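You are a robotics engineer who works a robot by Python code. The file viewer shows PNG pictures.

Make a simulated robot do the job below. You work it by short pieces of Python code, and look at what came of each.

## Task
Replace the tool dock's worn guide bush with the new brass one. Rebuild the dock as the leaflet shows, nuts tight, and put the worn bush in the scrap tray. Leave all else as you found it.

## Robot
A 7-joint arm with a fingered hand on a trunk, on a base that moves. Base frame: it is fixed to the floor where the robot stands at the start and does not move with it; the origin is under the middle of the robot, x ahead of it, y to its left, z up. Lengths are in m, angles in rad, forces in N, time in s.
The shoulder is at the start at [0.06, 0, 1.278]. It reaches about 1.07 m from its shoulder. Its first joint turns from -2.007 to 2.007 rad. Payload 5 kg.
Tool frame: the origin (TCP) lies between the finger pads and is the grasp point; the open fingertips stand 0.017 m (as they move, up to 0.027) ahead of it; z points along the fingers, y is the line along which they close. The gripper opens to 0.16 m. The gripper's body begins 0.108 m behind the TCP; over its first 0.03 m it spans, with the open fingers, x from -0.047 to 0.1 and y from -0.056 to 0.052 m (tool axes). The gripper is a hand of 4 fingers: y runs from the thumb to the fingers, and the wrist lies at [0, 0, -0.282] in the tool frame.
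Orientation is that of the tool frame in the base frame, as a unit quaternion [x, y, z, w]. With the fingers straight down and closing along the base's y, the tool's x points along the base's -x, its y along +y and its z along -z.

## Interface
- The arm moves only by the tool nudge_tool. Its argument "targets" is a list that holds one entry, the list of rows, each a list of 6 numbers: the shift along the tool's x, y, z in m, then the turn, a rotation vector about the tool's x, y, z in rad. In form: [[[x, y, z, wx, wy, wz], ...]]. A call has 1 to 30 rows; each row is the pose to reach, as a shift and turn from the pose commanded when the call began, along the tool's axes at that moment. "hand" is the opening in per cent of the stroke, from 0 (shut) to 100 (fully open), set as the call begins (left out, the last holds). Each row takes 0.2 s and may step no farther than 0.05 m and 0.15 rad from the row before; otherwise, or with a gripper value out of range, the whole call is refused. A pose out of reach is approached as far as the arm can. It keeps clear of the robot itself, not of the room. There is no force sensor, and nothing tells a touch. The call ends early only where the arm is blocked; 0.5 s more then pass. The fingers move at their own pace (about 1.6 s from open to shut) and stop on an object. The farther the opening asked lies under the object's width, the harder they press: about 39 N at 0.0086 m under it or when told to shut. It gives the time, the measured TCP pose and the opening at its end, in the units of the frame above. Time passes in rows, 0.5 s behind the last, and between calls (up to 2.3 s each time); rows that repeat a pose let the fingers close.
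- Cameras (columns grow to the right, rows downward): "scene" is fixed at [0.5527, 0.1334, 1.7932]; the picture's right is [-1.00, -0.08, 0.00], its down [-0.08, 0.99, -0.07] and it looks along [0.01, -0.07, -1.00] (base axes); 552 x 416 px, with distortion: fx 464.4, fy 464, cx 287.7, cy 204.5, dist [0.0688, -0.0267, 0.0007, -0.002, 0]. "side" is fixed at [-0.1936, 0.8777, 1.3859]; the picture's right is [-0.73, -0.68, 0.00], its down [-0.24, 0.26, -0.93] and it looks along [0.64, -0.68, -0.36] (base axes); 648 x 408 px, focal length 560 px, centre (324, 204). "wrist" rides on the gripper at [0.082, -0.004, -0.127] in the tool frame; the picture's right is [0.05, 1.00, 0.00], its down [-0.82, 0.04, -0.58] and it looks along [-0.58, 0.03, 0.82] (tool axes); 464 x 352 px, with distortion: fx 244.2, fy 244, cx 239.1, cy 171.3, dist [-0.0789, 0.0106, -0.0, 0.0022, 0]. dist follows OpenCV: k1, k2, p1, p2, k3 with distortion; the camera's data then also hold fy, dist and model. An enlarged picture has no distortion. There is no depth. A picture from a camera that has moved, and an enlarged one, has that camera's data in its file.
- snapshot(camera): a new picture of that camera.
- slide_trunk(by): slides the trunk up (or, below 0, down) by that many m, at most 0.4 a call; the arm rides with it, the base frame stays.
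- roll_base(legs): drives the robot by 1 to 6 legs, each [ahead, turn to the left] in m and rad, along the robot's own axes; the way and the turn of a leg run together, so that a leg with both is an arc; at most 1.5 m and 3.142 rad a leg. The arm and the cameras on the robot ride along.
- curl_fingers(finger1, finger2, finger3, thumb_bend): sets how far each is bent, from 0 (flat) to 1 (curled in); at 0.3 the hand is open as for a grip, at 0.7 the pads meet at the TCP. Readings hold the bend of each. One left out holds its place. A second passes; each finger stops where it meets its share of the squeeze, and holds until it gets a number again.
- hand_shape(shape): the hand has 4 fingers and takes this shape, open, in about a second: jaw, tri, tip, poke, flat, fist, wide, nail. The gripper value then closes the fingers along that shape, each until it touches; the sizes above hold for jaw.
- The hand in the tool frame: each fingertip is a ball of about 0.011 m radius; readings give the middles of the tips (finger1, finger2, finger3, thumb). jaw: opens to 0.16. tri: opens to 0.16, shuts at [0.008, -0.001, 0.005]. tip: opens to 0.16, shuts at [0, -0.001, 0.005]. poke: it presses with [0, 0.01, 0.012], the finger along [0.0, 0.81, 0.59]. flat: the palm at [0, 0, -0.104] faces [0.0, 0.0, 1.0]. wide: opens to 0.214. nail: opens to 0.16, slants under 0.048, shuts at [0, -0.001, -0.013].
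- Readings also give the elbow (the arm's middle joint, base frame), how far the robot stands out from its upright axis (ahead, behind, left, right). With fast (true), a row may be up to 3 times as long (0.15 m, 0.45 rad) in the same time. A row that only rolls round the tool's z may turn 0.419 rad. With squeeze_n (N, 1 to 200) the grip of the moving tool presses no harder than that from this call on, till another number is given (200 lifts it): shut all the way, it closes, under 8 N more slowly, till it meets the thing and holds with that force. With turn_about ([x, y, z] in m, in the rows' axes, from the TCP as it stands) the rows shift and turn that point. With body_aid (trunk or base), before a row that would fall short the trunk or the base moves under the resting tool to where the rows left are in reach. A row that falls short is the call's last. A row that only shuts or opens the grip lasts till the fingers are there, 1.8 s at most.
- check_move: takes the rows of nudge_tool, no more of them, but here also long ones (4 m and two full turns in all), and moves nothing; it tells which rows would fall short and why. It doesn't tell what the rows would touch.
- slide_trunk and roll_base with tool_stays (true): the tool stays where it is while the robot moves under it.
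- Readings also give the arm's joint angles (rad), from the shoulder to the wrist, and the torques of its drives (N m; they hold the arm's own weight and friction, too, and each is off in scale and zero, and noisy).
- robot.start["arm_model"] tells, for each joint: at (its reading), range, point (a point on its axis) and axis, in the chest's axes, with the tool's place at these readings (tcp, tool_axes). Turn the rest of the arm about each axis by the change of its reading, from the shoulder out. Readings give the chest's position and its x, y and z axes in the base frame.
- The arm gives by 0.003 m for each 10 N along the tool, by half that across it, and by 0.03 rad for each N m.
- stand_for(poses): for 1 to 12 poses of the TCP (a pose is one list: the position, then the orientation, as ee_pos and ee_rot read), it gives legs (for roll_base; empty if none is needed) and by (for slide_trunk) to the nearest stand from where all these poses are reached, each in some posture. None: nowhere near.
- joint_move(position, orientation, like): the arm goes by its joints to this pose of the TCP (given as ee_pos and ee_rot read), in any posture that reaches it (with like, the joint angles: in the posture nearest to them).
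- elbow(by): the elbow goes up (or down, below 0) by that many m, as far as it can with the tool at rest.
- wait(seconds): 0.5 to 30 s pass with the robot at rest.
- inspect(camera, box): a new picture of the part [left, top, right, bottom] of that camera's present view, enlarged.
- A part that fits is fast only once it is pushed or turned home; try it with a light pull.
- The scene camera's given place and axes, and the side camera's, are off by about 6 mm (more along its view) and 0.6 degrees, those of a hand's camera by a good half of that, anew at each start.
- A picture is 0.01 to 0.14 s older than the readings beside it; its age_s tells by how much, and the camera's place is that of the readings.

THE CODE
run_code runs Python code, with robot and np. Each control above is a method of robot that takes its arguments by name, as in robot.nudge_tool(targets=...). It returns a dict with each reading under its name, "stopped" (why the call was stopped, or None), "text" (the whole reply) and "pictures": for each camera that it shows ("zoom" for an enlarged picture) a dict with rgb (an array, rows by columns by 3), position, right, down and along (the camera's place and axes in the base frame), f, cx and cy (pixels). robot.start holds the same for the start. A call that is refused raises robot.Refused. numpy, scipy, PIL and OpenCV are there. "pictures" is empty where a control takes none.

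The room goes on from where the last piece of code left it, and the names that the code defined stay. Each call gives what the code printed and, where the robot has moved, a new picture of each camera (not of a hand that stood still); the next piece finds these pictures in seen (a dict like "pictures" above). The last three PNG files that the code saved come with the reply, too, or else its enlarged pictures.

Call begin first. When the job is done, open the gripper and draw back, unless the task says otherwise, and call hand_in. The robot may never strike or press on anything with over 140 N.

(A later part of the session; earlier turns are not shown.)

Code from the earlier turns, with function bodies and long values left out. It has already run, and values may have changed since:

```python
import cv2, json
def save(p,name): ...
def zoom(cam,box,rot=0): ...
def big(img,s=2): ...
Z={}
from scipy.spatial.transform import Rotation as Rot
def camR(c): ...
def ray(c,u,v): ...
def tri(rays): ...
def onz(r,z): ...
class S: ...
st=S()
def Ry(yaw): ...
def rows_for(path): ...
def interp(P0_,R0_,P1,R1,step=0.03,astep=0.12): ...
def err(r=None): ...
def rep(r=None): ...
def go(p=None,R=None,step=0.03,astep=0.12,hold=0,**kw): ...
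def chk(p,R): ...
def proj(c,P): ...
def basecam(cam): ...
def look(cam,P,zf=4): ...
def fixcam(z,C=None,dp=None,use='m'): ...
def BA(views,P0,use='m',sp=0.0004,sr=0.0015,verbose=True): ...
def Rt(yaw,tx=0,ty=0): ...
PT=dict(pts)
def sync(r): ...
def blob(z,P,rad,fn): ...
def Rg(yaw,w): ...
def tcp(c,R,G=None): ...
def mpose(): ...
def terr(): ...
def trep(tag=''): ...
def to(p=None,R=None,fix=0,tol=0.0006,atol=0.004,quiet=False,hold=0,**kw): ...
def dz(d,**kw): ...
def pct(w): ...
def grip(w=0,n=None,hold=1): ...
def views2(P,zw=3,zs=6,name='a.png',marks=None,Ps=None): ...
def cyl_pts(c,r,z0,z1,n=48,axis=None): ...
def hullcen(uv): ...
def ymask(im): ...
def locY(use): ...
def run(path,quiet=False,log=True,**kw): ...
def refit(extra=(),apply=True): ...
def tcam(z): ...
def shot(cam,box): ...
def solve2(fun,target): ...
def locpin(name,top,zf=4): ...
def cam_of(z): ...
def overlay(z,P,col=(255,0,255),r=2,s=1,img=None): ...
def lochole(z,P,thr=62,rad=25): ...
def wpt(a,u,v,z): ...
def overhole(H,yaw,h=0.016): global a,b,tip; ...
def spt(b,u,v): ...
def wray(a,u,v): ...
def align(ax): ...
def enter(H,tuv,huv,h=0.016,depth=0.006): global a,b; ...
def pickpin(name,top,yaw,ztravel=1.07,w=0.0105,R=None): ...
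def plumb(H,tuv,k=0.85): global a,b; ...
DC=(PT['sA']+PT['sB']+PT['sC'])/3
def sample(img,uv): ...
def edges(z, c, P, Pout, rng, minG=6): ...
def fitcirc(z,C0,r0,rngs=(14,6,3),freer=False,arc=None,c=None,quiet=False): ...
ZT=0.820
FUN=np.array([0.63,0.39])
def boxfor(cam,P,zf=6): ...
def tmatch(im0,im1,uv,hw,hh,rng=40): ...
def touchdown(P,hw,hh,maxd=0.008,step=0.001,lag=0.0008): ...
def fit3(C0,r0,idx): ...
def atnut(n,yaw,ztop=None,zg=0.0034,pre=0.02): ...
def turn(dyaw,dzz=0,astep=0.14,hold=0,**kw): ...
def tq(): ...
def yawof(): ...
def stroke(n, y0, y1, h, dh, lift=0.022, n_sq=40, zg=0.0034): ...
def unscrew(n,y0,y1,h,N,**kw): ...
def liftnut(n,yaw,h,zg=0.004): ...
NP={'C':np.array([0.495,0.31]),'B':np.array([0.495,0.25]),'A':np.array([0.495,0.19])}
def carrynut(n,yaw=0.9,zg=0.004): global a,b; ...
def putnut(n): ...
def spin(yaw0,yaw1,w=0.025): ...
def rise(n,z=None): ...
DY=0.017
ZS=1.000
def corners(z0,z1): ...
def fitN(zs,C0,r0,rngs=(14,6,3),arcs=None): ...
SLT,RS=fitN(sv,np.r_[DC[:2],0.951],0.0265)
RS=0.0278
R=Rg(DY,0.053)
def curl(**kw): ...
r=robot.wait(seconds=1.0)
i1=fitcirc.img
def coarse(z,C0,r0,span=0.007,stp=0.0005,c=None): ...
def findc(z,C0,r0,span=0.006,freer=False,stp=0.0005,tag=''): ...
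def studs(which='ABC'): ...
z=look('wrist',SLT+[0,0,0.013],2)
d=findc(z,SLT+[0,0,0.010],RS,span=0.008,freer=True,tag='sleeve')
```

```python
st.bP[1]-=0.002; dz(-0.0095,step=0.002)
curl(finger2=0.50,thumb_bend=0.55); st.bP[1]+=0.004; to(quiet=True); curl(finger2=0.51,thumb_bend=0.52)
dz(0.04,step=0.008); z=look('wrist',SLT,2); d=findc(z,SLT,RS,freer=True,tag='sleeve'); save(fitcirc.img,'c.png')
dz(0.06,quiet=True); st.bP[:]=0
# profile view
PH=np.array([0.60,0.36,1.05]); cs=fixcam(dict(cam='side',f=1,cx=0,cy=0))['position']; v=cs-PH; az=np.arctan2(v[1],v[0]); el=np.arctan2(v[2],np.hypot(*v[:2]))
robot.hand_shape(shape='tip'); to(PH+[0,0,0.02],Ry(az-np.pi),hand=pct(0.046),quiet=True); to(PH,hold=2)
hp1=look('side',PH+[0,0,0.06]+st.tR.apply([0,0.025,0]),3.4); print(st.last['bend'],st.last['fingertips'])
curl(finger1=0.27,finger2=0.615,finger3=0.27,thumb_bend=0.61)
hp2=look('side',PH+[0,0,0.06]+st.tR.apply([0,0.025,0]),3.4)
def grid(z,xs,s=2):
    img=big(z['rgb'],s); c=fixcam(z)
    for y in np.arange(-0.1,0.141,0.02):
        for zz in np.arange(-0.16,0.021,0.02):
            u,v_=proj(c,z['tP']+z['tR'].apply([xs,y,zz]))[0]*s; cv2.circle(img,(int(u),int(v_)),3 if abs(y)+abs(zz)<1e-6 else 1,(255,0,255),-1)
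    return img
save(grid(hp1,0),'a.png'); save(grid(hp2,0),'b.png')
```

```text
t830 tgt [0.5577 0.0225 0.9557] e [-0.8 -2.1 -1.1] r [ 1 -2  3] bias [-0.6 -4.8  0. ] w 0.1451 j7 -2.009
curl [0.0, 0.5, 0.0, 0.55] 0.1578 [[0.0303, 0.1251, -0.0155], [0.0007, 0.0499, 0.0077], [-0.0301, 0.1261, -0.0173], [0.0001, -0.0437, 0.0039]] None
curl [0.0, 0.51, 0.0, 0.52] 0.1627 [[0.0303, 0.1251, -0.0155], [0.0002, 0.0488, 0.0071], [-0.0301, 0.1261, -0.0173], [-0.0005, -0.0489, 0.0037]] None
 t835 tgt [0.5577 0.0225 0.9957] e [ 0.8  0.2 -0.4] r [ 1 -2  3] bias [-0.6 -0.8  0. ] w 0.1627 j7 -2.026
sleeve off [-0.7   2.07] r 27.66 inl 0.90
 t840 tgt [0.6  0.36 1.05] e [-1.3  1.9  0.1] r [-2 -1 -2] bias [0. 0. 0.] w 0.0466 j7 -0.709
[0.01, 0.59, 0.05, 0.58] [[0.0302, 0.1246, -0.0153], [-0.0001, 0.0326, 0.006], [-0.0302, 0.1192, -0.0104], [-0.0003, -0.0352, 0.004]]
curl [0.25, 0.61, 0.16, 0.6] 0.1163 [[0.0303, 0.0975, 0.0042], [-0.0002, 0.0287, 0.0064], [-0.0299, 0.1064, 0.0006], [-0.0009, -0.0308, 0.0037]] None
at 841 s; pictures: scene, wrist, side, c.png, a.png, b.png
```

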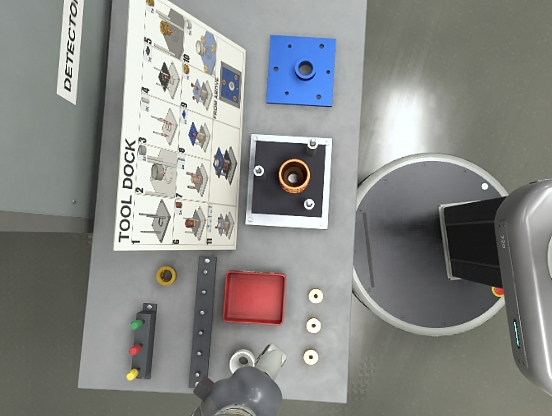

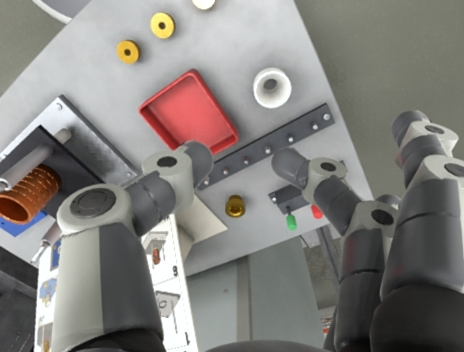

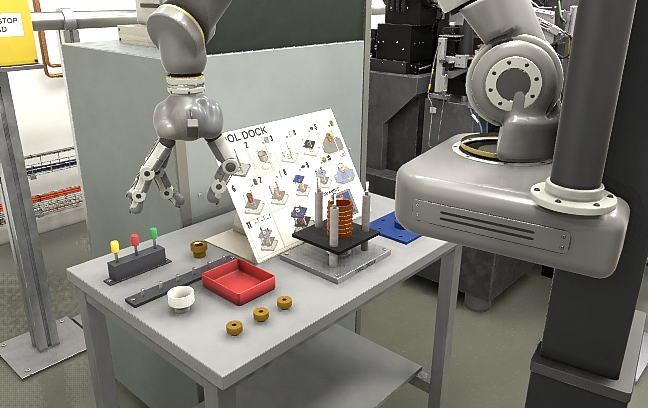

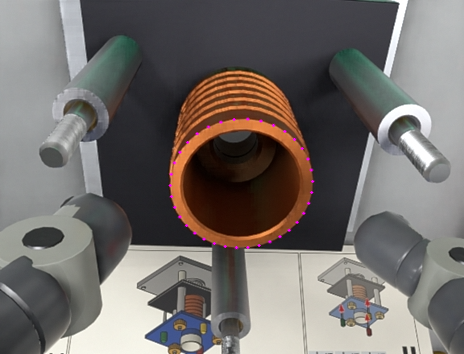

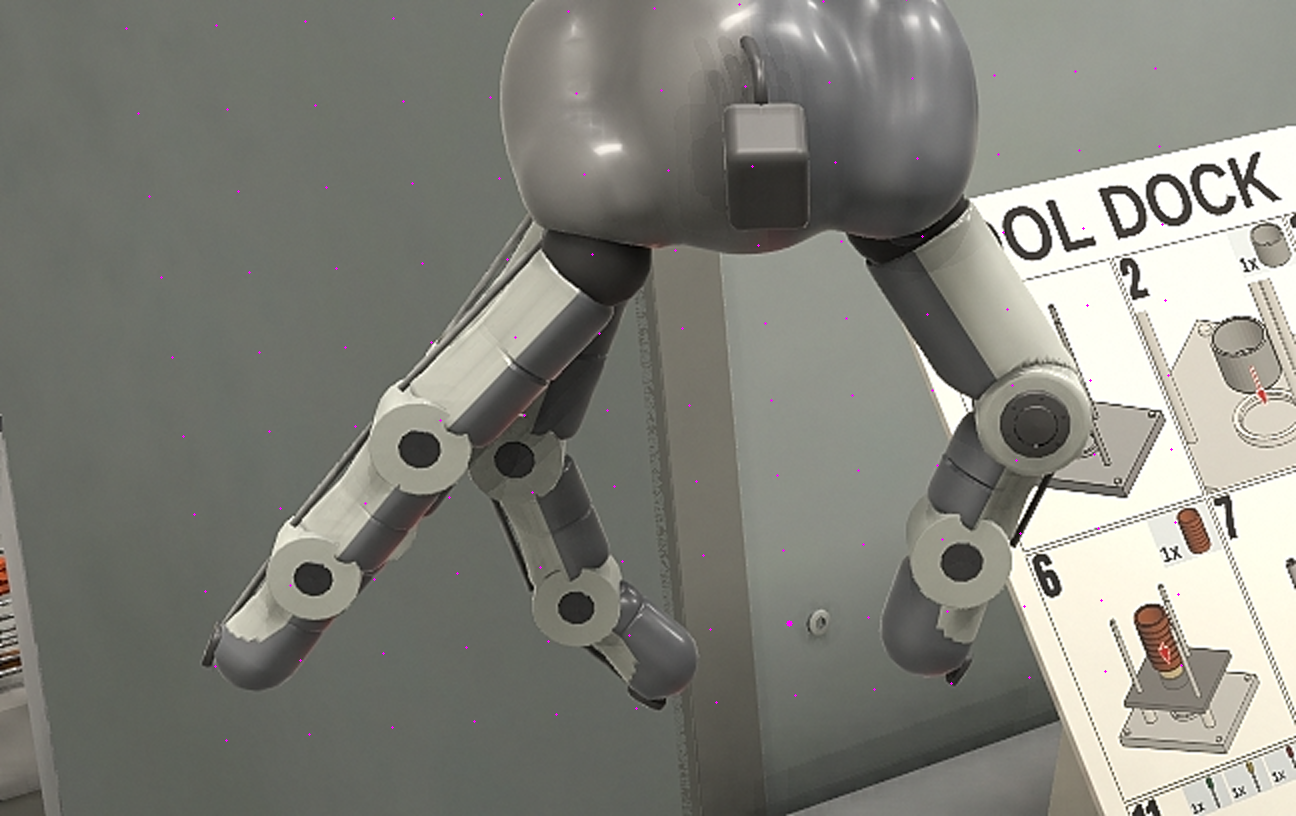

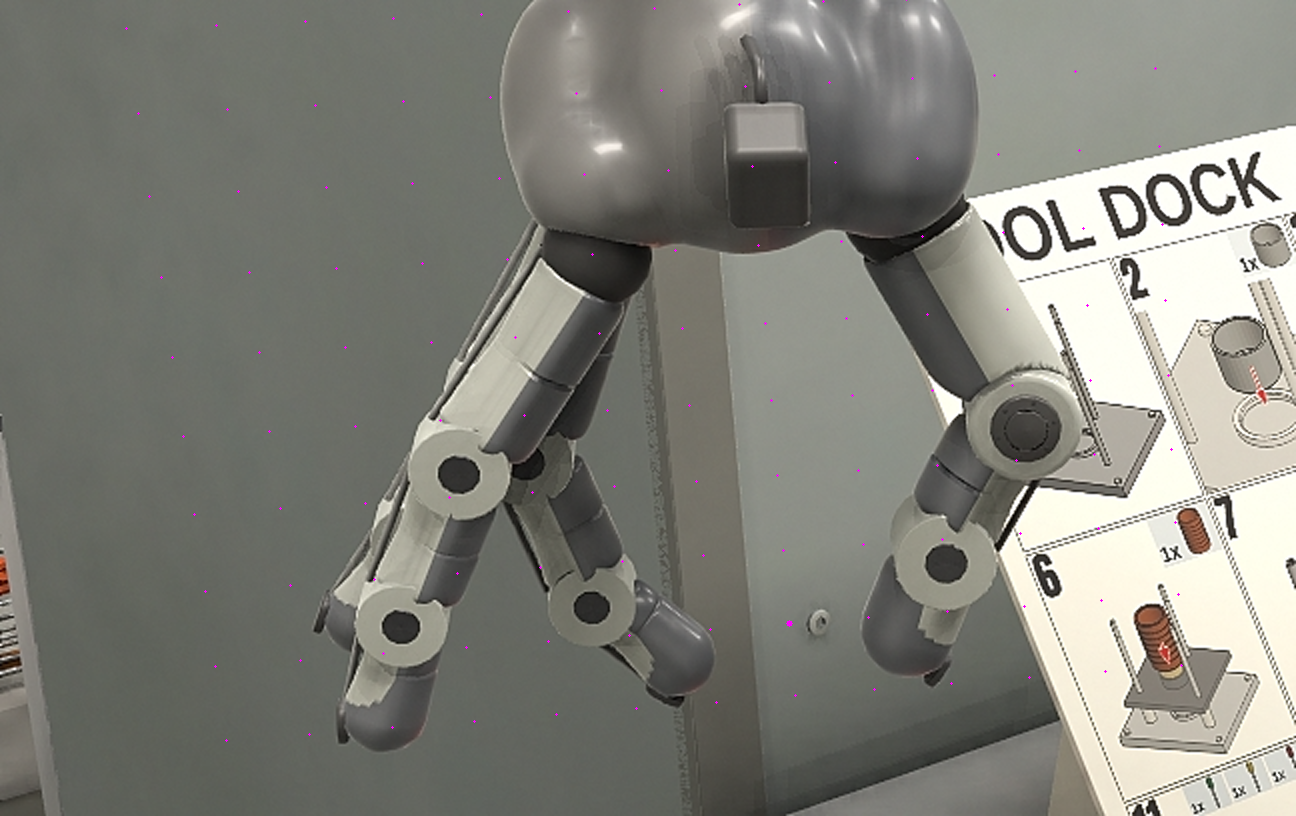

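```python
def toolpt(z,u,v,x):
    o,d=ray(fixcam(z),(u+.5)/2,(v+.5)/2); o=z['tR'].inv().apply(o-z['tP']); d=z['tR'].inv().apply(d); return (o+d*(x-o[0])/d[0])[1:]
J={}
for k,z,u,v,x in [('base',hp1,597,252,0.03),('iP0',hp1,419,450,.0425),('iD0',hp1,313,579,.041),('fP0',hp1,514,460,.0125),('fD0',hp1,576,607,.011),('tK0',hp1,1035,425,.016),('tI0',hp1,961,562,.0135),('tB',hp1,910,215,0),
  ('iP1',hp2,459,475,.0425),('iD1',hp2,401,626,.041),('fP1',hp2,524,463,.0125),('fD1',hp2,592,607,.011),('tK1',hp2,1025,429,.016),('tI1',hp2,946,563,.0135),('ftip',hp1,655,655,0),('ttip',hp1,930,627,0),('palm',hp1,750,252,0.02)]:
    J[k]=toolpt(z,u,v,x); print(k,J[k])
```

```text
base [ 0.0375 -0.1082]
iP0 [ 0.0819 -0.0658]
iD0 [ 0.1094 -0.035 ]
fP0 [ 0.0626 -0.0524]
fD0 [ 0.0517 -0.0125]
tK0 [-0.0642 -0.0539]
tI0 [-0.0438 -0.018 ]
tB [-0.0374 -0.1057]
iP1 [ 0.0735 -0.059 ]
iD1 [ 0.0908 -0.0215]
fP1 [ 0.0604 -0.0515]
fD1 [ 0.0478 -0.0122]
tK1 [-0.0617 -0.053 ]
tI1 [-0.04  -0.018]
ftip [0.0341 0.0059]
ttip [-0.0355  0.004 ]
palm [ 0.0021 -0.1036]
at 841 s; pictures: none, as the robot has not moved
```

```python
def capsule(a,b,r):
    a,b=np.array(a),np.array(b); n=max(2,int(np.linalg.norm(b-a)/0.003)); return np.c_[a+(b-a)*np.linspace(0,1,n)[:,None],np.full(n,r)]
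def drum(c,r,hw):
    t=np.linspace(0,2*np.pi,24,endpoint=False); return np.concatenate([np.c_[np.full(24,c[0]+x),c[1]+r*np.cos(t),c[2]+r*np.sin(t),np.zeros(24)] for x in(-hw,-hw/2,0,hw/2,hw)])
def finger(x,P,D,T):
    B=[x,0.0365,-0.108]; P=np.r_[x,P]; D=np.r_[x,D]; T=np.r_[x,T]
    return np.r_[capsule(B,B,0.0145),capsule(B,P,0.0125),drum(P,0.0122,0.0125),capsule(P,D,0.011),drum(D,0.011,0.0113),capsule(D,T,0.011)]
def handmodel(w,idle):
    fy=w/2+0.010; ty=-w/2-0.0125; d=fy-0.0326; e=ty+0.0352
    parts={'f2':finger(0,[0.0615+0.55*d,-0.0524-0.2*d],[0.0505+0.97*d,-0.0125],[fy,0.006])}
    k=idle/0.27; L=lambda a,b:np.array(a)*(1-k)+np.array(b)*k
    for nm,x in(('f1',0.03),('f3',-0.03)): parts[nm]=finger(x,L([0.081,-0.066],[0.072,-0.0585]),L([0.1085,-0.035],[0.0885,-0.0205]),L([0.125,-0.0155],[0.095,0.005]))
    B=[0,-0.0374,-0.106]; K=np.array([0,-0.0642+0.57*e,-0.0539+0.2*e]); I=np.array([0,-0.0438+0.86*e,-0.018]); T=[0,ty,0.004]
    parts['th']=np.r_[capsule(B,B,0.016),capsule(B,K,0.015),drum(K,0.0142,0.016),capsule(K,I,0.013),drum(I,0.0125,0.0135),capsule(I,T,0.0125)]
    g=np.array([[x,y,z,0] for x in np.linspace(-0.047,0.047,20) for y in np.linspace(-0.056,0.052,22) for z in(-0.104 if abs(x)<0.03 and abs(y)<0.03 else -0.108,-0.125)]); parts['palm']=g
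    parts['cam']=np.r_[capsule([0.047,-0.004,-0.14],[0.085,-0.004,-0.135],0.008),capsule([0.088,-0.004,-0.135],[0.088,-0.004,-0.135],0.018),capsule([-0.047,0,-0.14],[-0.07,0,-0.14],0.018)]
    return parts
def dcyl(Q,c,r,ztop):
    dr=np.linalg.norm(Q[:,:2]-c,axis=1)-r; dzz=Q[:,2]-ztop
    return np.where((dr>0)&(dzz>0),np.hypot(dr,dzz),np.maximum(dr,dzz))
def clear(cen,R,ws,spacers=True,extra=(),rises=(0,)):
    best=(1,'')
    for w,idle in ws:
        for nm,S_ in handmodel(w,idle).items():
            for up in rises:
                Q=tcp(cen,R)+R.apply(S_[:,:3])+[0,0,up]
                obs=[(n,PT['n'+n][:2],0.004,ZS) for n in'ABC']+([('sp'+n,PT['n'+n][:2],0.009,0.967) for n in'ABC'] if spacers else [])+list(extra)
                for on,c,r,zt in obs:
                    m=(dcyl(Q,c,r,zt)-S_[:,3]).min()
                    if m<best[0]: best=(m,nm+'-'+on)
    return best
def Rl(yaw,w,lean): return Ry(yaw)*Rot.from_rotvec([0,lean,0])*Rot.from_rotvec([-np.arctan(0.0022/(w+0.0235)),0,0])
print('wrist offset for lean +0.2:',Rl(0,0.03,0.2).apply([0,0,-0.282]))
for name,zc,ws in [('sleeve',0.948,[(0.066,0),(0.05,0.3)]),('bush',0.906,[(0.046,0),(0.032,0.3)])]:
  for sp in (True,False):
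    res=[]
    for yaw in np.arange(-0.35,0.36,0.035):
        for lean in np.arange(-0.35,0.36,0.05):
            m,wh=clear(np.r_[DC[:2],zc],Rl(DY+yaw,ws[1][0],lean),ws,sp); res.append((round(m*1000,1),round(yaw,3),round(lean,2),wh))
    res.sort(reverse=True); print(name,sp,[tuple(map(lambda x:x if isinstance(x,str) else float(x),r)) for r in res[:4]],'| no lean',[r for r in res if abs(r[2])<1e-6][0])
```

```text
wrist offset for lean +0.2: [ 0.056  -0.0116  0.2761]
sleeve True [(11.3, 0.035, 0.35, 'f2-spC'), (11.2, 0.035, 0.3, 'f2-spC'), (10.8, 0.0, 0.3, 'th-spB'), (10.8, 0.0, 0.25, 'th-spB')] | no lean (np.float64(5.9), np.float64(-0.035), np.float64(-0.0), 'f1-C')
sleeve False [(15.1, 0.0, 0.35, 'f1-C'), (14.3, -0.035, 0.3, 'th-B'), (14.2, -0.035, 0.35, 'th-B'), (13.5, -0.035, 0.25, 'f1-C')] | no lean (np.float64(7.0), np.float64(-0.07), np.float64(-0.0), 'f1-C')
bush True [(6.5, -0.105, 0.25, 'f1-spC'), (5.2, -0.07, 0.25, 'f1-spC'), (5.0, -0.14, 0.25, 'th-spB'), (4.2, -0.105, 0.2, 'f1-spC')] | no lean (np.float64(-5.4), np.float64(0.21), np.float64(-0.0), 'f1-C')
bush False [(8.0, -0.14, 0.2, 'f1-C'), (7.4, -0.175, 0.2, 'th-B'), (6.7, -0.14, 0.25, 'palm-A'), (6.6, -0.105, 0.25, 'palm-A')] | no lean (np.float64(-1.7), np.float64(0.28), np.float64(-0.0), 'f2-C')
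at 841 s; pictures: none, as the robot has not moved
```

```python
robot.hand_shape(shape='tip'); R=Rl(DY,0.05,0.15); print(clear(np.r_[DC[:2],0.947],R,[(0.066,0),(0.05,0.3)]))
SLT=np.r_[DC[:2],0.956]
to([0.58,0.2,1.09],R,hand=pct(0.066),quiet=True); to(tcp(SLT+[0,0,0.10],R),quiet=True); to(tcp(SLT+[0,0,0.06],R),quiet=True)
ds=studs('BC'); st.bP[:2]+=ds; to(tcp(SLT+[0,0,0.025],R),step=0.01,quiet=True)
z=look('wrist',SLT,2.2); d=findc(z,SLT,RS,freer=True,tag='sleeve'); st.bP[:2]+=d
to(tcp(SLT-[0,0,0.009],R),step=0.007)
z=look('wrist',SLT,2); d=findc(z,SLT,RS,span=0.003,freer=True,tag='sleeve'); i1=fitcirc.img
if fitcirc.inl>0.6: st.bP[:2]+=d; to(quiet=True)
grip(0,15,hold=3); print(st.last['bend'])
z=look('wrist',SLT,2); d=findc(z,SLT,RS,span=0.004,freer=True,tag='held'); i2=fitcirc.img
dz(0.008,step=0.002); z=look('wrist',SLT+[0,0,0.008],2); d=findc(z,SLT+[0,0,0.008],RS,span=0.005,freer=True,tag='lifted'); print(st.last['fingertips'])
save(np.hstack([i1,i2,fitcirc.img]),'a.png'); save(shot('side',[275,150,415,238]),'b.png')
```

```text
(np.float64(0.007987907238739295), 'f1-C')
stud B off [-0.06 -1.35] r 3.00 inl 0.76
stud C off [-0.24 -0.8 ] r 3.00 inl 1.00
sleeve off [-2.31  1.38] r 27.75 inl 0.82
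 t850 tgt [0.559  0.0236 0.9522] e [-1.3  1.1 -1.2] r [-1  2 -1] bias [-2.5  0.3  0. ] w 0.0658 j7 -1.979
sleeve off [0.68 0.35] r 27.77 inl 0.83
grip t852 tgt [0.559  0.0236 0.9522] e [ 0.1  1.6 -2.6] r [ 1  0 -1] bias [-1.8  0.7  0. ] w 0.0493 j7 -1.979
  tips [-0.0009, 0.0342, 0.0061] [0.0006, -0.0378, 0.0033]
[0.2, 0.58, 0.24, 0.57]
held off [-0.13  0.11] r 27.89 inl 0.84
 t854 tgt [0.559  0.0236 0.9602] e [-0.5  1.3  0.9] r [-1  0 -3] bias [-1.8  0.7  0. ] w 0.0489 j7 -1.984
lifted off [-0.46  0.15] r 27.82 inl 0.91
[[0.0299, 0.0939, 0.004], [-0.0009, 0.0342, 0.0061], [-0.0307, 0.0941, 0.0053], [0.0006, -0.0378, 0.0033]]
at 854 s; pictures: scene, wrist, side, a.png, b.png
```

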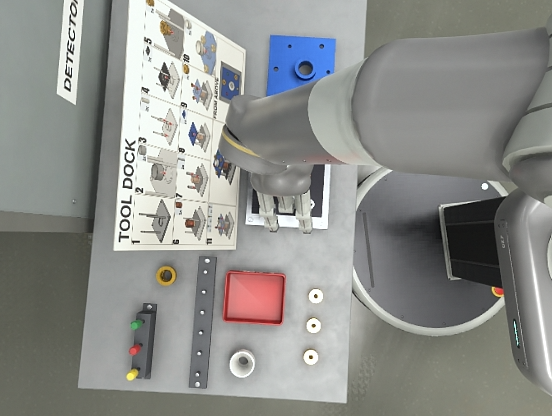

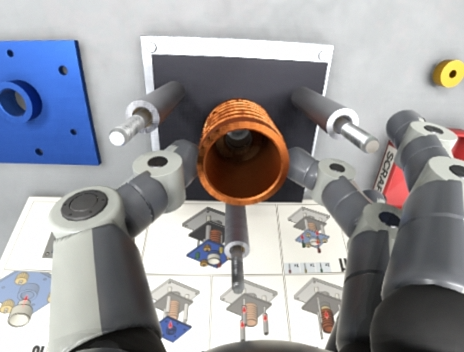

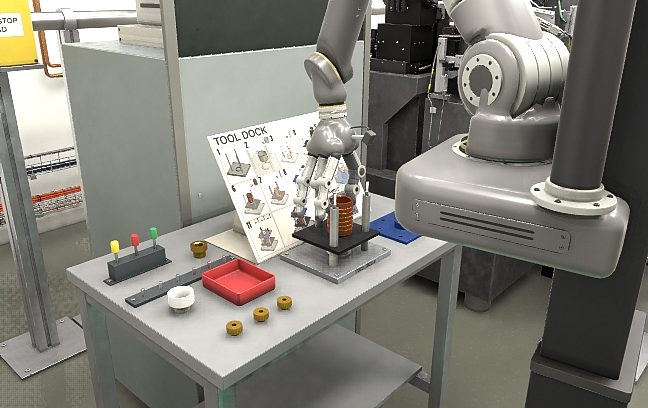

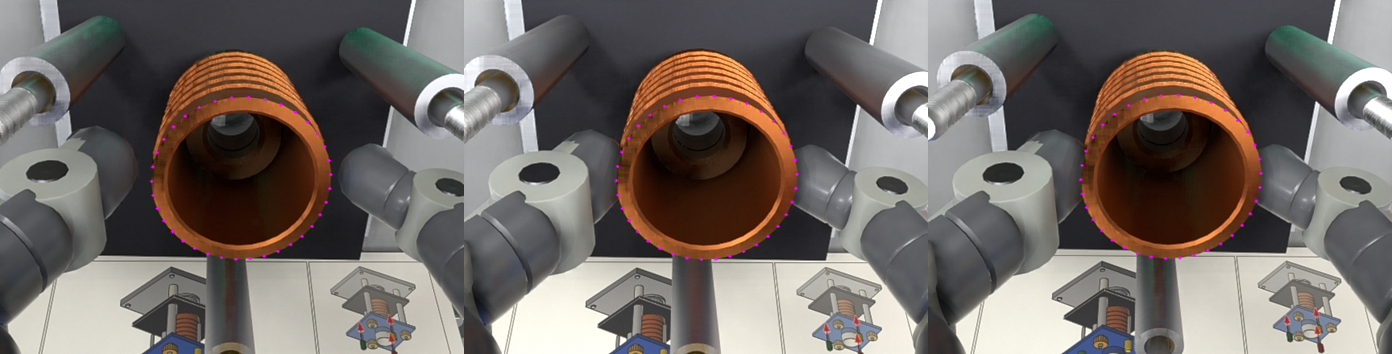

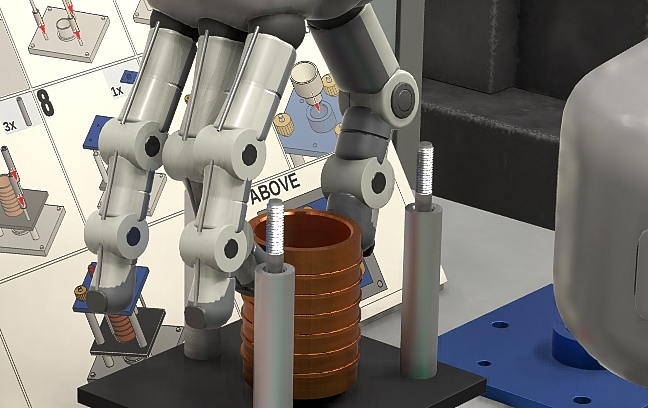

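```python
dz(0.03,step=0.004); i0=shot('side',[285,180,395,260]); dz(0.11,step=0.012,quiet=True)
SL=np.array([0.556,0.40]); st.bP[:]=0
to(tcp(np.r_[SL,1.09],R),step=0.02,quiet=True); to(tcp(np.r_[SL,ZT+0.066+0.04],R),step=0.02)
a,b=views2(np.r_[SL,ZT+0.09],zw=2,zs=5,Ps=np.r_[SL,ZT+0.05],marks=[np.r_[SL,ZT+h] for h in(0,0.04,0.115)])
sB=shot('side',[305,205,375,250]); save(np.hstack([i0['rgb'],sB['rgb']]),'b.png')
```

```text
t856 tgt [0.559  0.0236 0.9902] e [-0.6  1.4 -1.8] r [-1  0 -3] bias [-1.8  0.7  0. ] w 0.0489 j7 -2.007
 t865 tgt [0.5568 0.4004 0.9312] e [-0.3  1.1 -0.6] r [-1  0 -3] bias [0. 0. 0.] w 0.0485 j7 -1.192
at 865 s; pictures: scene, wrist, side, a.png, b.png
```

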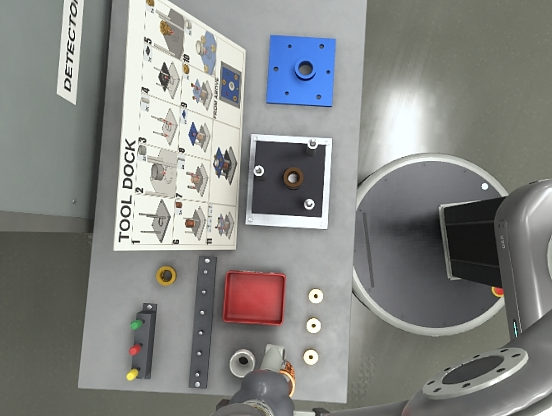

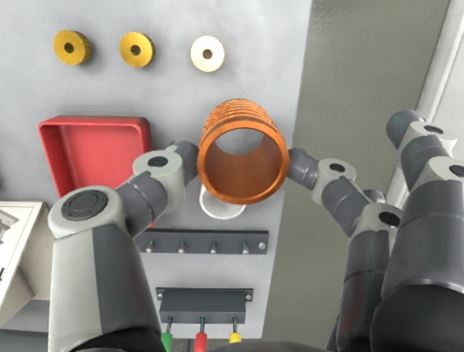

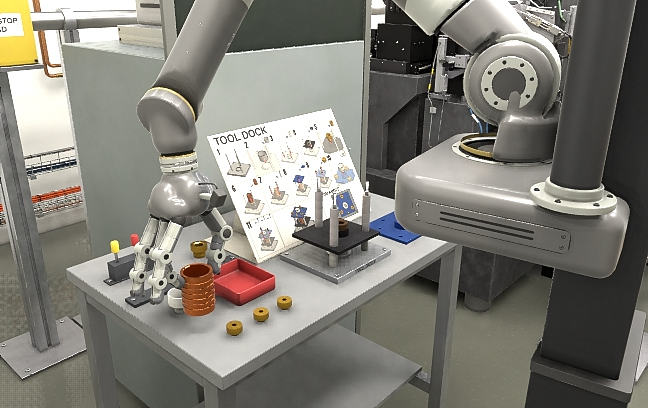

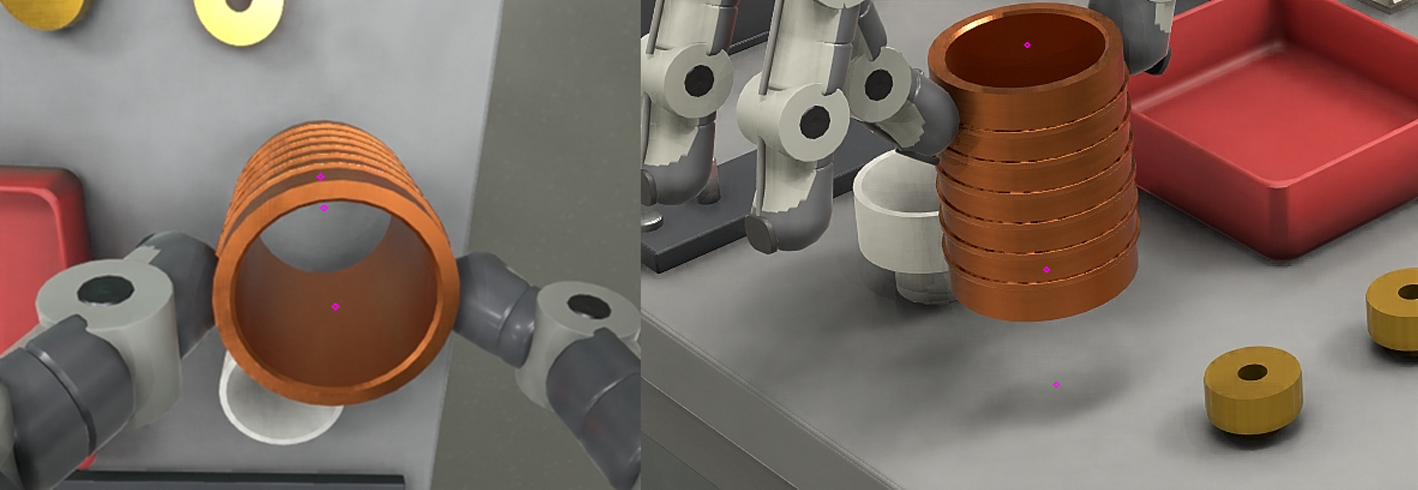

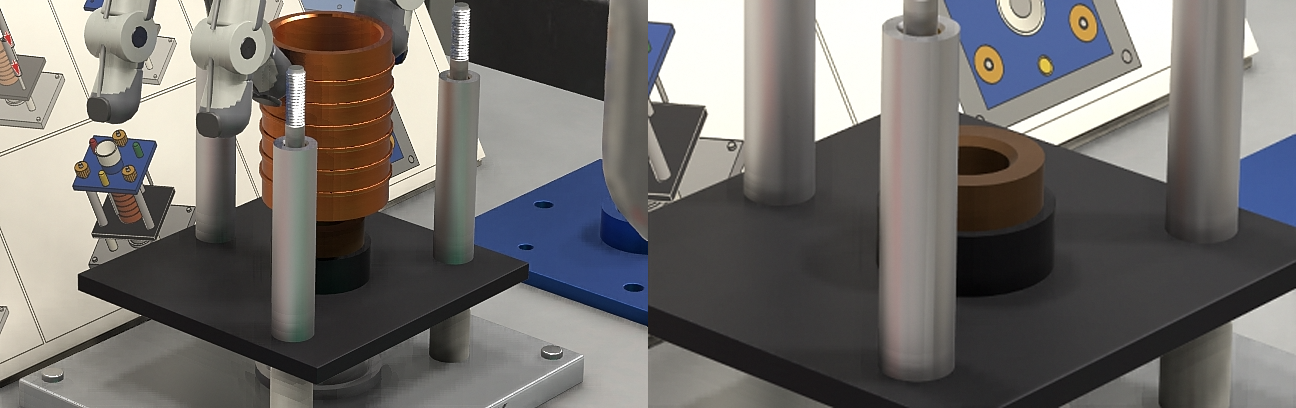

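```python
dz(-0.035,step=0.007)
print(touchdown(np.r_[SL,ZT+0.02],70,70,maxd=0.009,lag=0.0013)); trep(); SLpose=(st.tP.copy(),st.tR)
grip(0.066); dz(0.04,step=0.01,quiet=True); z=look('wrist',np.r_[SL,ZT+0.075],2.2); findc(z,np.r_[SL,ZT+0.075],RS,freer=True); i1=fitcirc.img
dz(0.12,quiet=True)
sc=look('scene',np.r_[DC[:2],0.91],6)
BU=np.r_[DC[:2],0.911]; bv=[]
to(np.r_[DC[:2],1.06],Rg(0.017,0.035),quiet=True); dz(-0.025,quiet=True); bv.append(look('wrist',BU,4))
turn(-2.1); bv.append(look('wrist',BU,4)); turn(-2.1); bv.append(look('wrist',BU,4)); turn(2.1); turn(2.1)
BU,RB=fitN(bv,BU,0.019)
save(np.hstack([i1]+fitN.ims[:2]),'a.png'); save(sc,'b.png')
```

```text
t866 tgt [0.5568 0.4004 0.8962] e [ 1.2  1.  -0.4] r [-1  0 -3] bias [0. 0. 0.] w 0.0485 j7 -1.171
down 1.0 object 0.52 q 0.61 ez -1.3
down 2.0 object -9.32 q 0.66 ez -0.2
True
 t867 tgt [0.5568 0.4004 0.8942] e [-0.7  2.5 -0.2] r [-1  0 -3] bias [0. 0. 0.] w 0.0485 j7 -1.169
grip t869 tgt [0.5568 0.4004 0.8942] e [-0.6  2.7 -0.4] r [-1  0 -3] bias [0. 0. 0.] w 0.0649 j7 -1.169
  tips [0.0004, 0.0425, 0.0068] [-0.0009, -0.0461, 0.0042]
 off [-1.21  0.38] r 27.47 inl 0.90
[0.557  0.0227 0.9099] r [19.   18.94 18.9 ] [0.55 0.73 0.4 ]
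[0.557  0.0227 0.9099] r [19.09 19.03 18.99] [0.55 0.73 0.4 ]
at 889 s; pictures: scene, wrist, side, a.png, b.png
```

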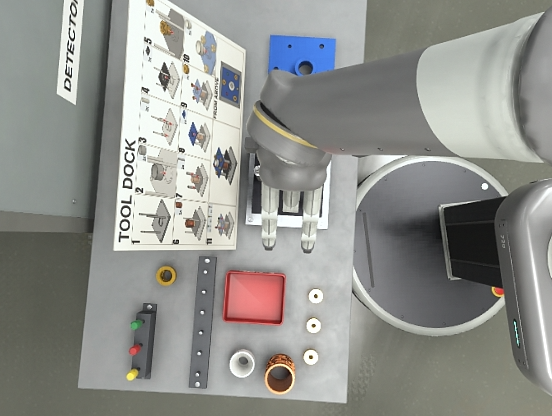

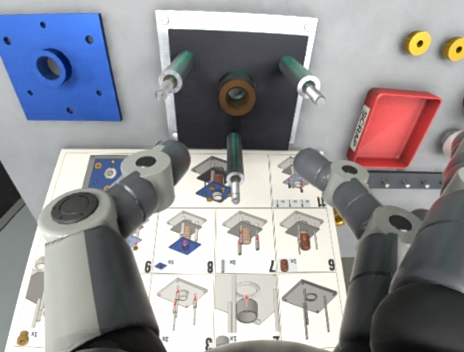

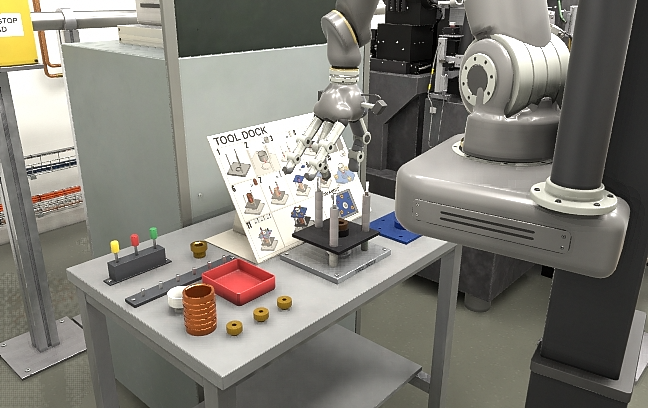

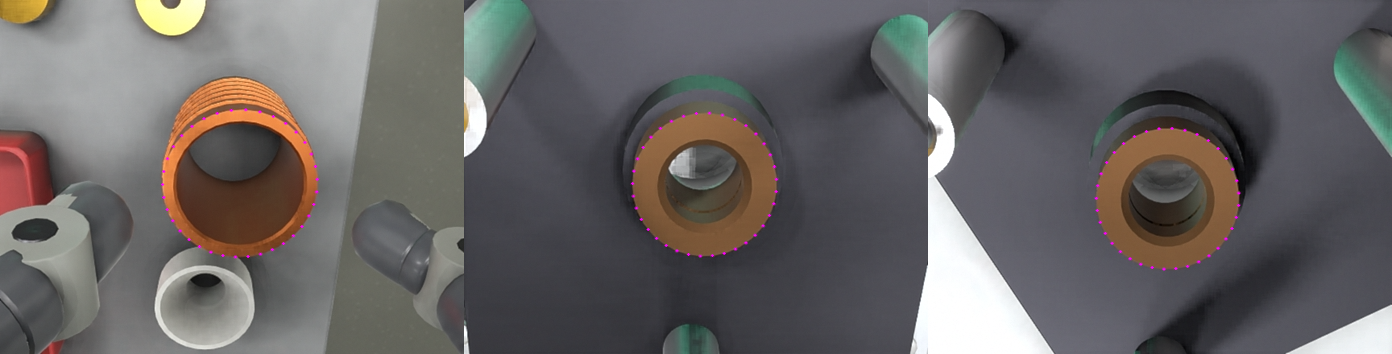

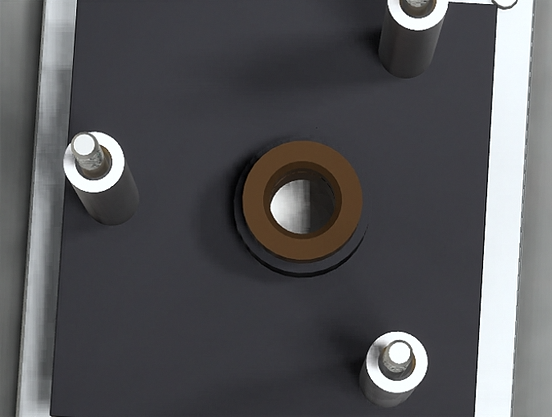

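```python
RBU=Rl(DY-0.105,0.032,0.25); R=RBU; BU=np.r_[DC[:2],0.910]; RB=0.019; st.bP[:]=0
print(clear(np.r_[DC[:2],0.9065],R,[(0.046,0),(0.032,0.3)],rises=(0,0.01,0.02,0.04,0.06,0.08)))
to(tcp(BU+[0,0,0.13],R),R,hand=pct(0.046),quiet=True); to(tcp(BU+[0,0,0.10],R),quiet=True)
ds=studs('BC'); z=look('wrist',BU,4); d=findc(z,BU,RB,freer=True,tag='bush'); st.bP[:2]+=d
to(tcp(BU+[0,0,0.03],R),step=0.01); z=look('wrist',BU,3); d=findc(z,BU,RB,freer=True,tag='bush'); st.bP[:2]+=d
to(tcp(BU+[0,0,0.012],R),step=0.006); z=look('wrist',BU,1.4); save(z,'a.png'); save(shot('side',[285,140,415,250]),'b.png')
```

```text
(np.float64(0.006694936164693991), 'th-spB')
stud B off [-0.28 -1.52] r 3.00 inl 0.92
stud C off [ 0.06 -0.85] r 3.00 inl 1.00
bush off [-0.46 -0.7 ] r 19.07 inl 1.00
 t892 tgt [0.5596 0.0234 0.9451] e [ 0.3  0.4 -0.7] r [0 1 4] bias [-0.5 -0.7  0. ] w 0.0452 j7 -1.934
bush off [-0.15  0.37] r 19.01 inl 0.99
 t894 tgt [0.5596 0.0234 0.9271] e [ 0.   0.5 -1.5] r [0 1 4] bias [-0.6 -0.3  0. ] w 0.0452 j7 -1.92
at 894 s; pictures: scene, wrist, side, a.png, b.png
```

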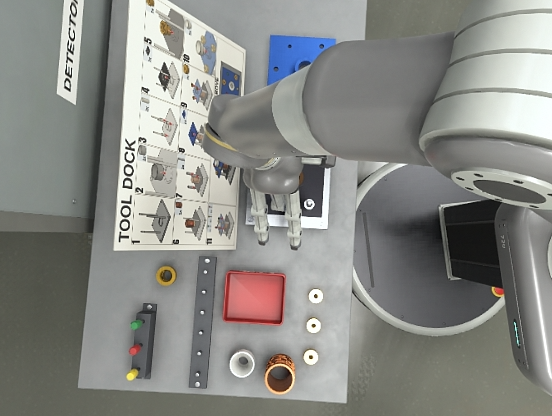

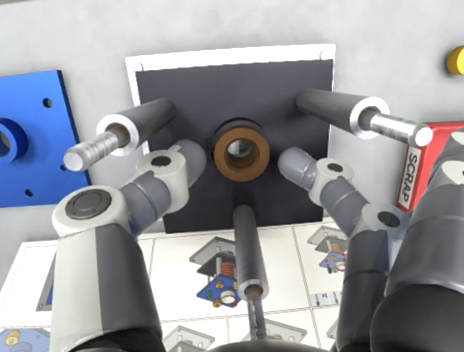

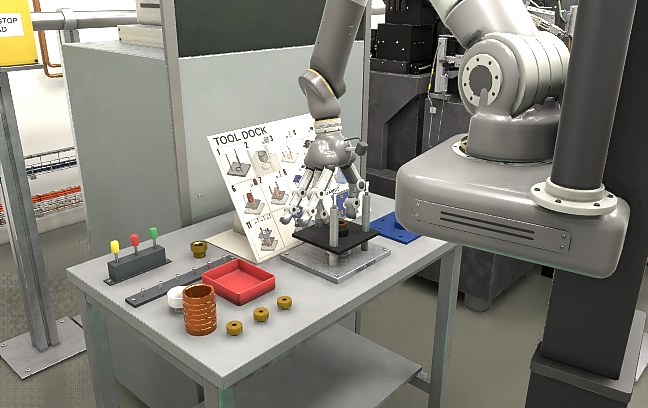

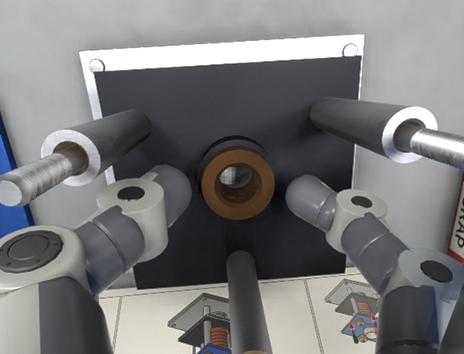

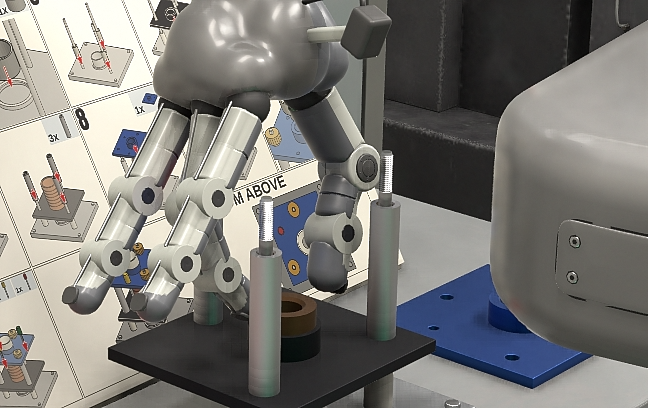

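```python
to(tcp(BU+[0,0,0.004],R),step=0.004); to(tcp(BU-[0,0,0.0035],R),step=0.003)
z=look('wrist',BU,3); d=findc(z,BU,RB,span=0.003,freer=True,tag='bush'); i0=fitcirc.img
assert terr()[0][2]<0.002
st.bP[:2]+=d; to(quiet=True)
grip(0,15,hold=3); print(st.last['bend']); z=look('wrist',BU,3); d=findc(z,BU,RB,span=0.003,freer=True,tag='held'); i1=fitcirc.img
dz(0.006,step=0.002); z=look('wrist',BU+[0,0,0.006],3); d=findc(z,BU+[0,0,0.006],RB,span=0.004,freer=True,tag='lifted')
save(np.hstack([i0,i1,fitcirc.img]),'a.png'); save(shot('side',[295,175,395,250]),'b.png')
```

```text
t894 tgt [0.5596 0.0234 0.9191] e [ 0.1  1.5 -0.6] r [0 1 2] bias [-0.6 -0.3  0. ] w 0.0452 j7 -1.913
 t895 tgt [0.5596 0.0234 0.9116] e [-0.7  1.1 -1.3] r [2 0 4] bias [-0.6 -0.3  0. ] w 0.0452 j7 -1.908
bush off [ 0.09 -0.39] r 19.08 inl 1.00
grip t897 tgt [0.5596 0.0234 0.9116] e [ 0.7  0.4 -0.7] r [0 1 4] bias [-0.5 -0.7  0. ] w 0.0333 j7 -1.908
  tips [0.0003, 0.026, 0.0063] [-0.0002, -0.0291, 0.0037]
[0.2, 0.63, 0.19, 0.62]
held off [0.34 0.2 ] r 19.19 inl 0.90
 t898 tgt [0.5596 0.0234 0.9176] e [ 1.1  0.9 -1.1] r [2 0 4] bias [-0.5 -0.7  0. ] w 0.0319 j7 -1.911
lifted off [-0.08  0.63] r 19.09 inl 0.90
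at 898 s; pictures: scene, wrist, side, a.png, b.png
```

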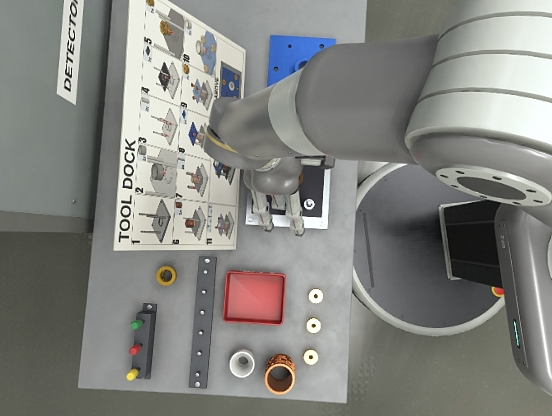

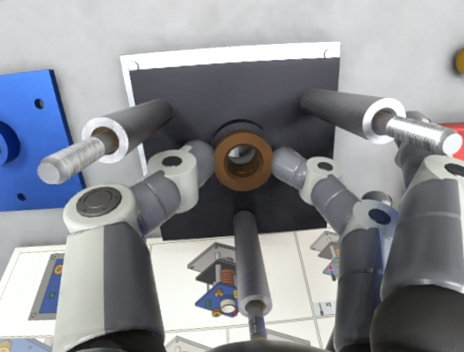

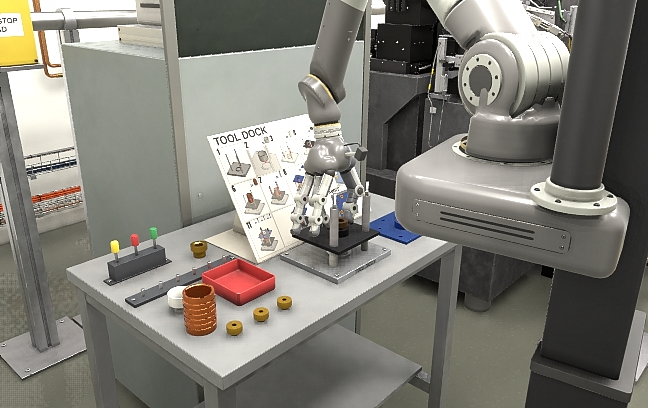

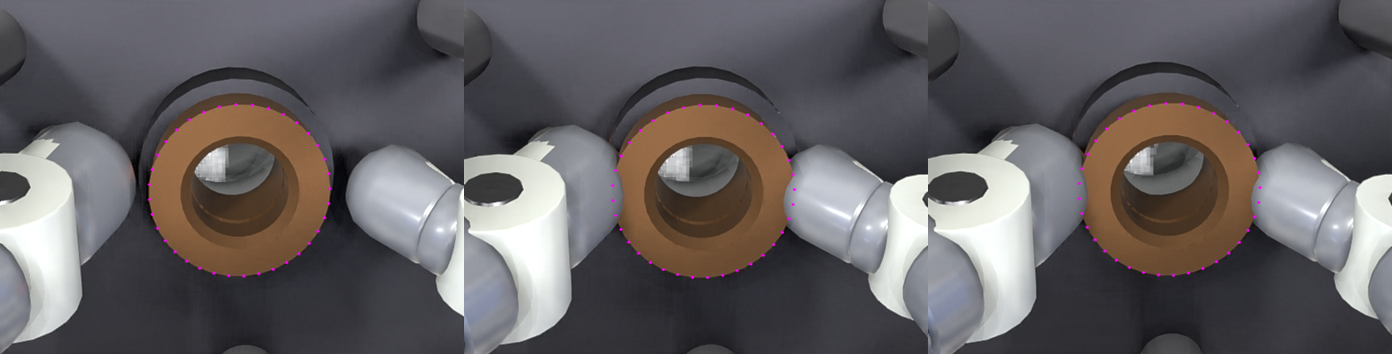

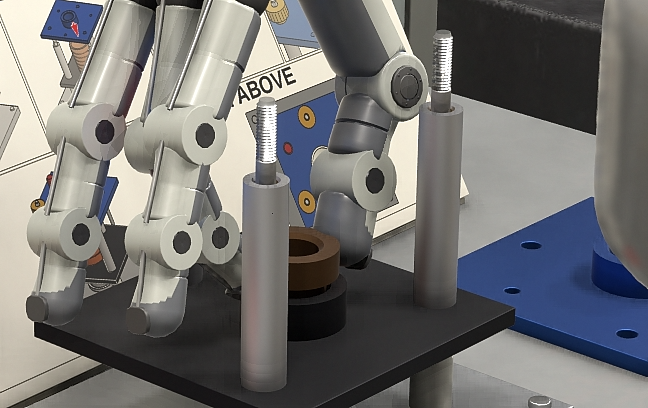

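```python
dz(0.02,step=0.003); dz(0.125,step=0.012)
cr=fixcam(Z['rack0']); csd=fixcam(Z['rackS'])
for (u,v),(u2,v2) in [((960,430),(965,547)),((651,409),(730,416)),((980,165),(1196,428)),((670,147),(958,322))]:
    print(tri([ray(cr,u/2,v/2),ray(csd,u2/2,v2/2)]))
TR=np.array([onz(ray(cr,u/2,v/2),0.854) for u,v in[(665,141),(987,159),(968,437),(645,417)]]); print(TR,TR.mean(0))
def wall(P,ztop,r=0.003,closed=True):
    out=[]
    for i in range(len(P) if closed else len(P)-1):
        a_,b_=P[i][:2],P[(i+1)%len(P)][:2]; n=int(np.linalg.norm(b_-a_)/0.006)
        out+=[('wall',a_+(b_-a_)*k/n,r,ztop) for k in range(n)]
    return out
TC=TR.mean(0); TRin=TC+(TR-TC)*0.97
env=wall(TRin,0.856)+[('nut',NP[n],0.0145,0.839) for n in'ABC']+[('peg',PT['g%d'%i][:2],0.005,0.843) for i in range(1,7)]+[('fun',FUN,0.025,0.858),('slv',SL,0.03,0.896)]
for yaw in(1.57,1.2,0.9,0.7,0,-0.8):
    print(yaw,clear(np.r_[TC[:2],0.823+0.0265],Rl(yaw,0.032,0.25),[(0.046,0),(0.032,0.3)],extra=env))
```

```text
t900 tgt [0.5596 0.0234 0.9376] e [ 0.   0.9 -1.3] r [2 0 4] bias [-0.5 -0.7  0. ] w 0.0325 j7 -1.923
 t903 tgt [0.5596 0.0234 1.0626] e [ 0.2  0.9 -2.7] r [ 0 -1  4] bias [-0.5 -0.7  0. ] w 0.0325 j7 -2.021
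(array([0.5597, 0.3099, 0.8481]), [np.float64(0.52), np.float64(0.52)])
(array([0.6729, 0.311 , 0.8498]), [np.float64(0.28), np.float64(0.28)])
(array([0.561 , 0.2148, 0.8493]), [np.float64(1.26), np.float64(1.26)])
(array([0.6752, 0.217 , 0.847 ]), [np.float64(0.94), np.float64(0.94)])
[[0.6757 0.2137 0.854 ]
 [0.5577 0.2111 0.854 ]
 [0.5569 0.3114 0.854 ]
 [0.6745 0.3134 0.854 ]] [0.6162 0.2624 0.854 ]
1.57 (np.float64(0.00020238452905937086), 'f2-wall')
1.2 (np.float64(0.0018680542995982614), 'th-wall')
0.9 (np.float64(-0.006240997653392474), 'f3-slv')
0.7 (np.float64(-0.020265242884784877), 'f3-slv')
0 (np.float64(-0.005877800073096286), 'f2-wall')
-0.8 (np.float64(0.00031180929251900026), 'th-wall')
at 903 s; pictures: scene, wrist, side
```

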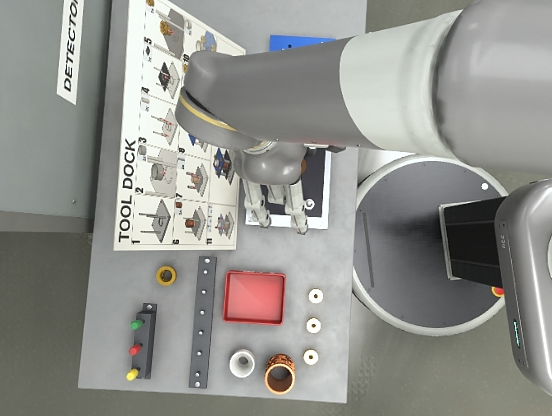

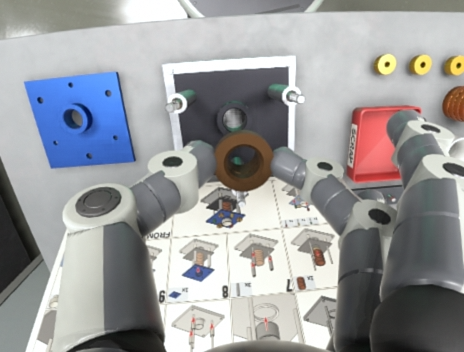

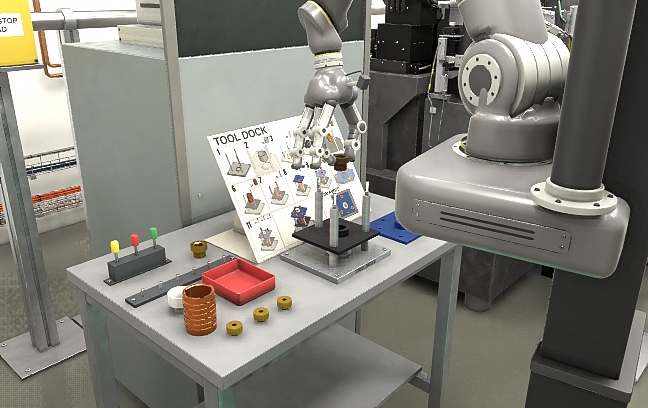

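```python
TR=np.array([onz(ray(cr,u/2,v/2),0.850) for u,v in[(665,141),(987,159),(968,437),(645,417)]]); TC=TR.mean(0); TRin=TC+(TR-TC)*0.97
env=wall(TRin,0.851)+env[-11:]
R=Rl(1.35,0.032,0.25); print(clear(np.r_[TC[:2],0.823+0.0265],R,[(0.046,0),(0.032,0.3)],extra=env))
st.bP[:]=0
to(tcp([0.59,0.2,1.06],st.tR),quiet=True); to(tcp(np.r_[TC[:2],1.0],R),R,quiet=True); to(tcp(np.r_[TC[:2],0.823+0.0265+0.008],R),step=0.012); print(st.last['joint angles'])
a,b=views2(np.r_[TC[:2],0.85],zw=1.5,zs=6,marks=[np.r_[TC[:2],h] for h in(0.823,0.831,0.861)])
```

```text
(np.float64(0.005000914635785357), 'th-wall')
 t910 tgt [0.6165 0.2643 0.8626] e [0.  1.2 0. ] r [-3 -3  6] bias [0. 0. 0.] w 0.0327 j7 -2.244
[-0.017, 0.951, 0.229, 1.787, -0.826, 0.801, -2.244]
at 910 s; pictures: scene, wrist, side, a.png
```

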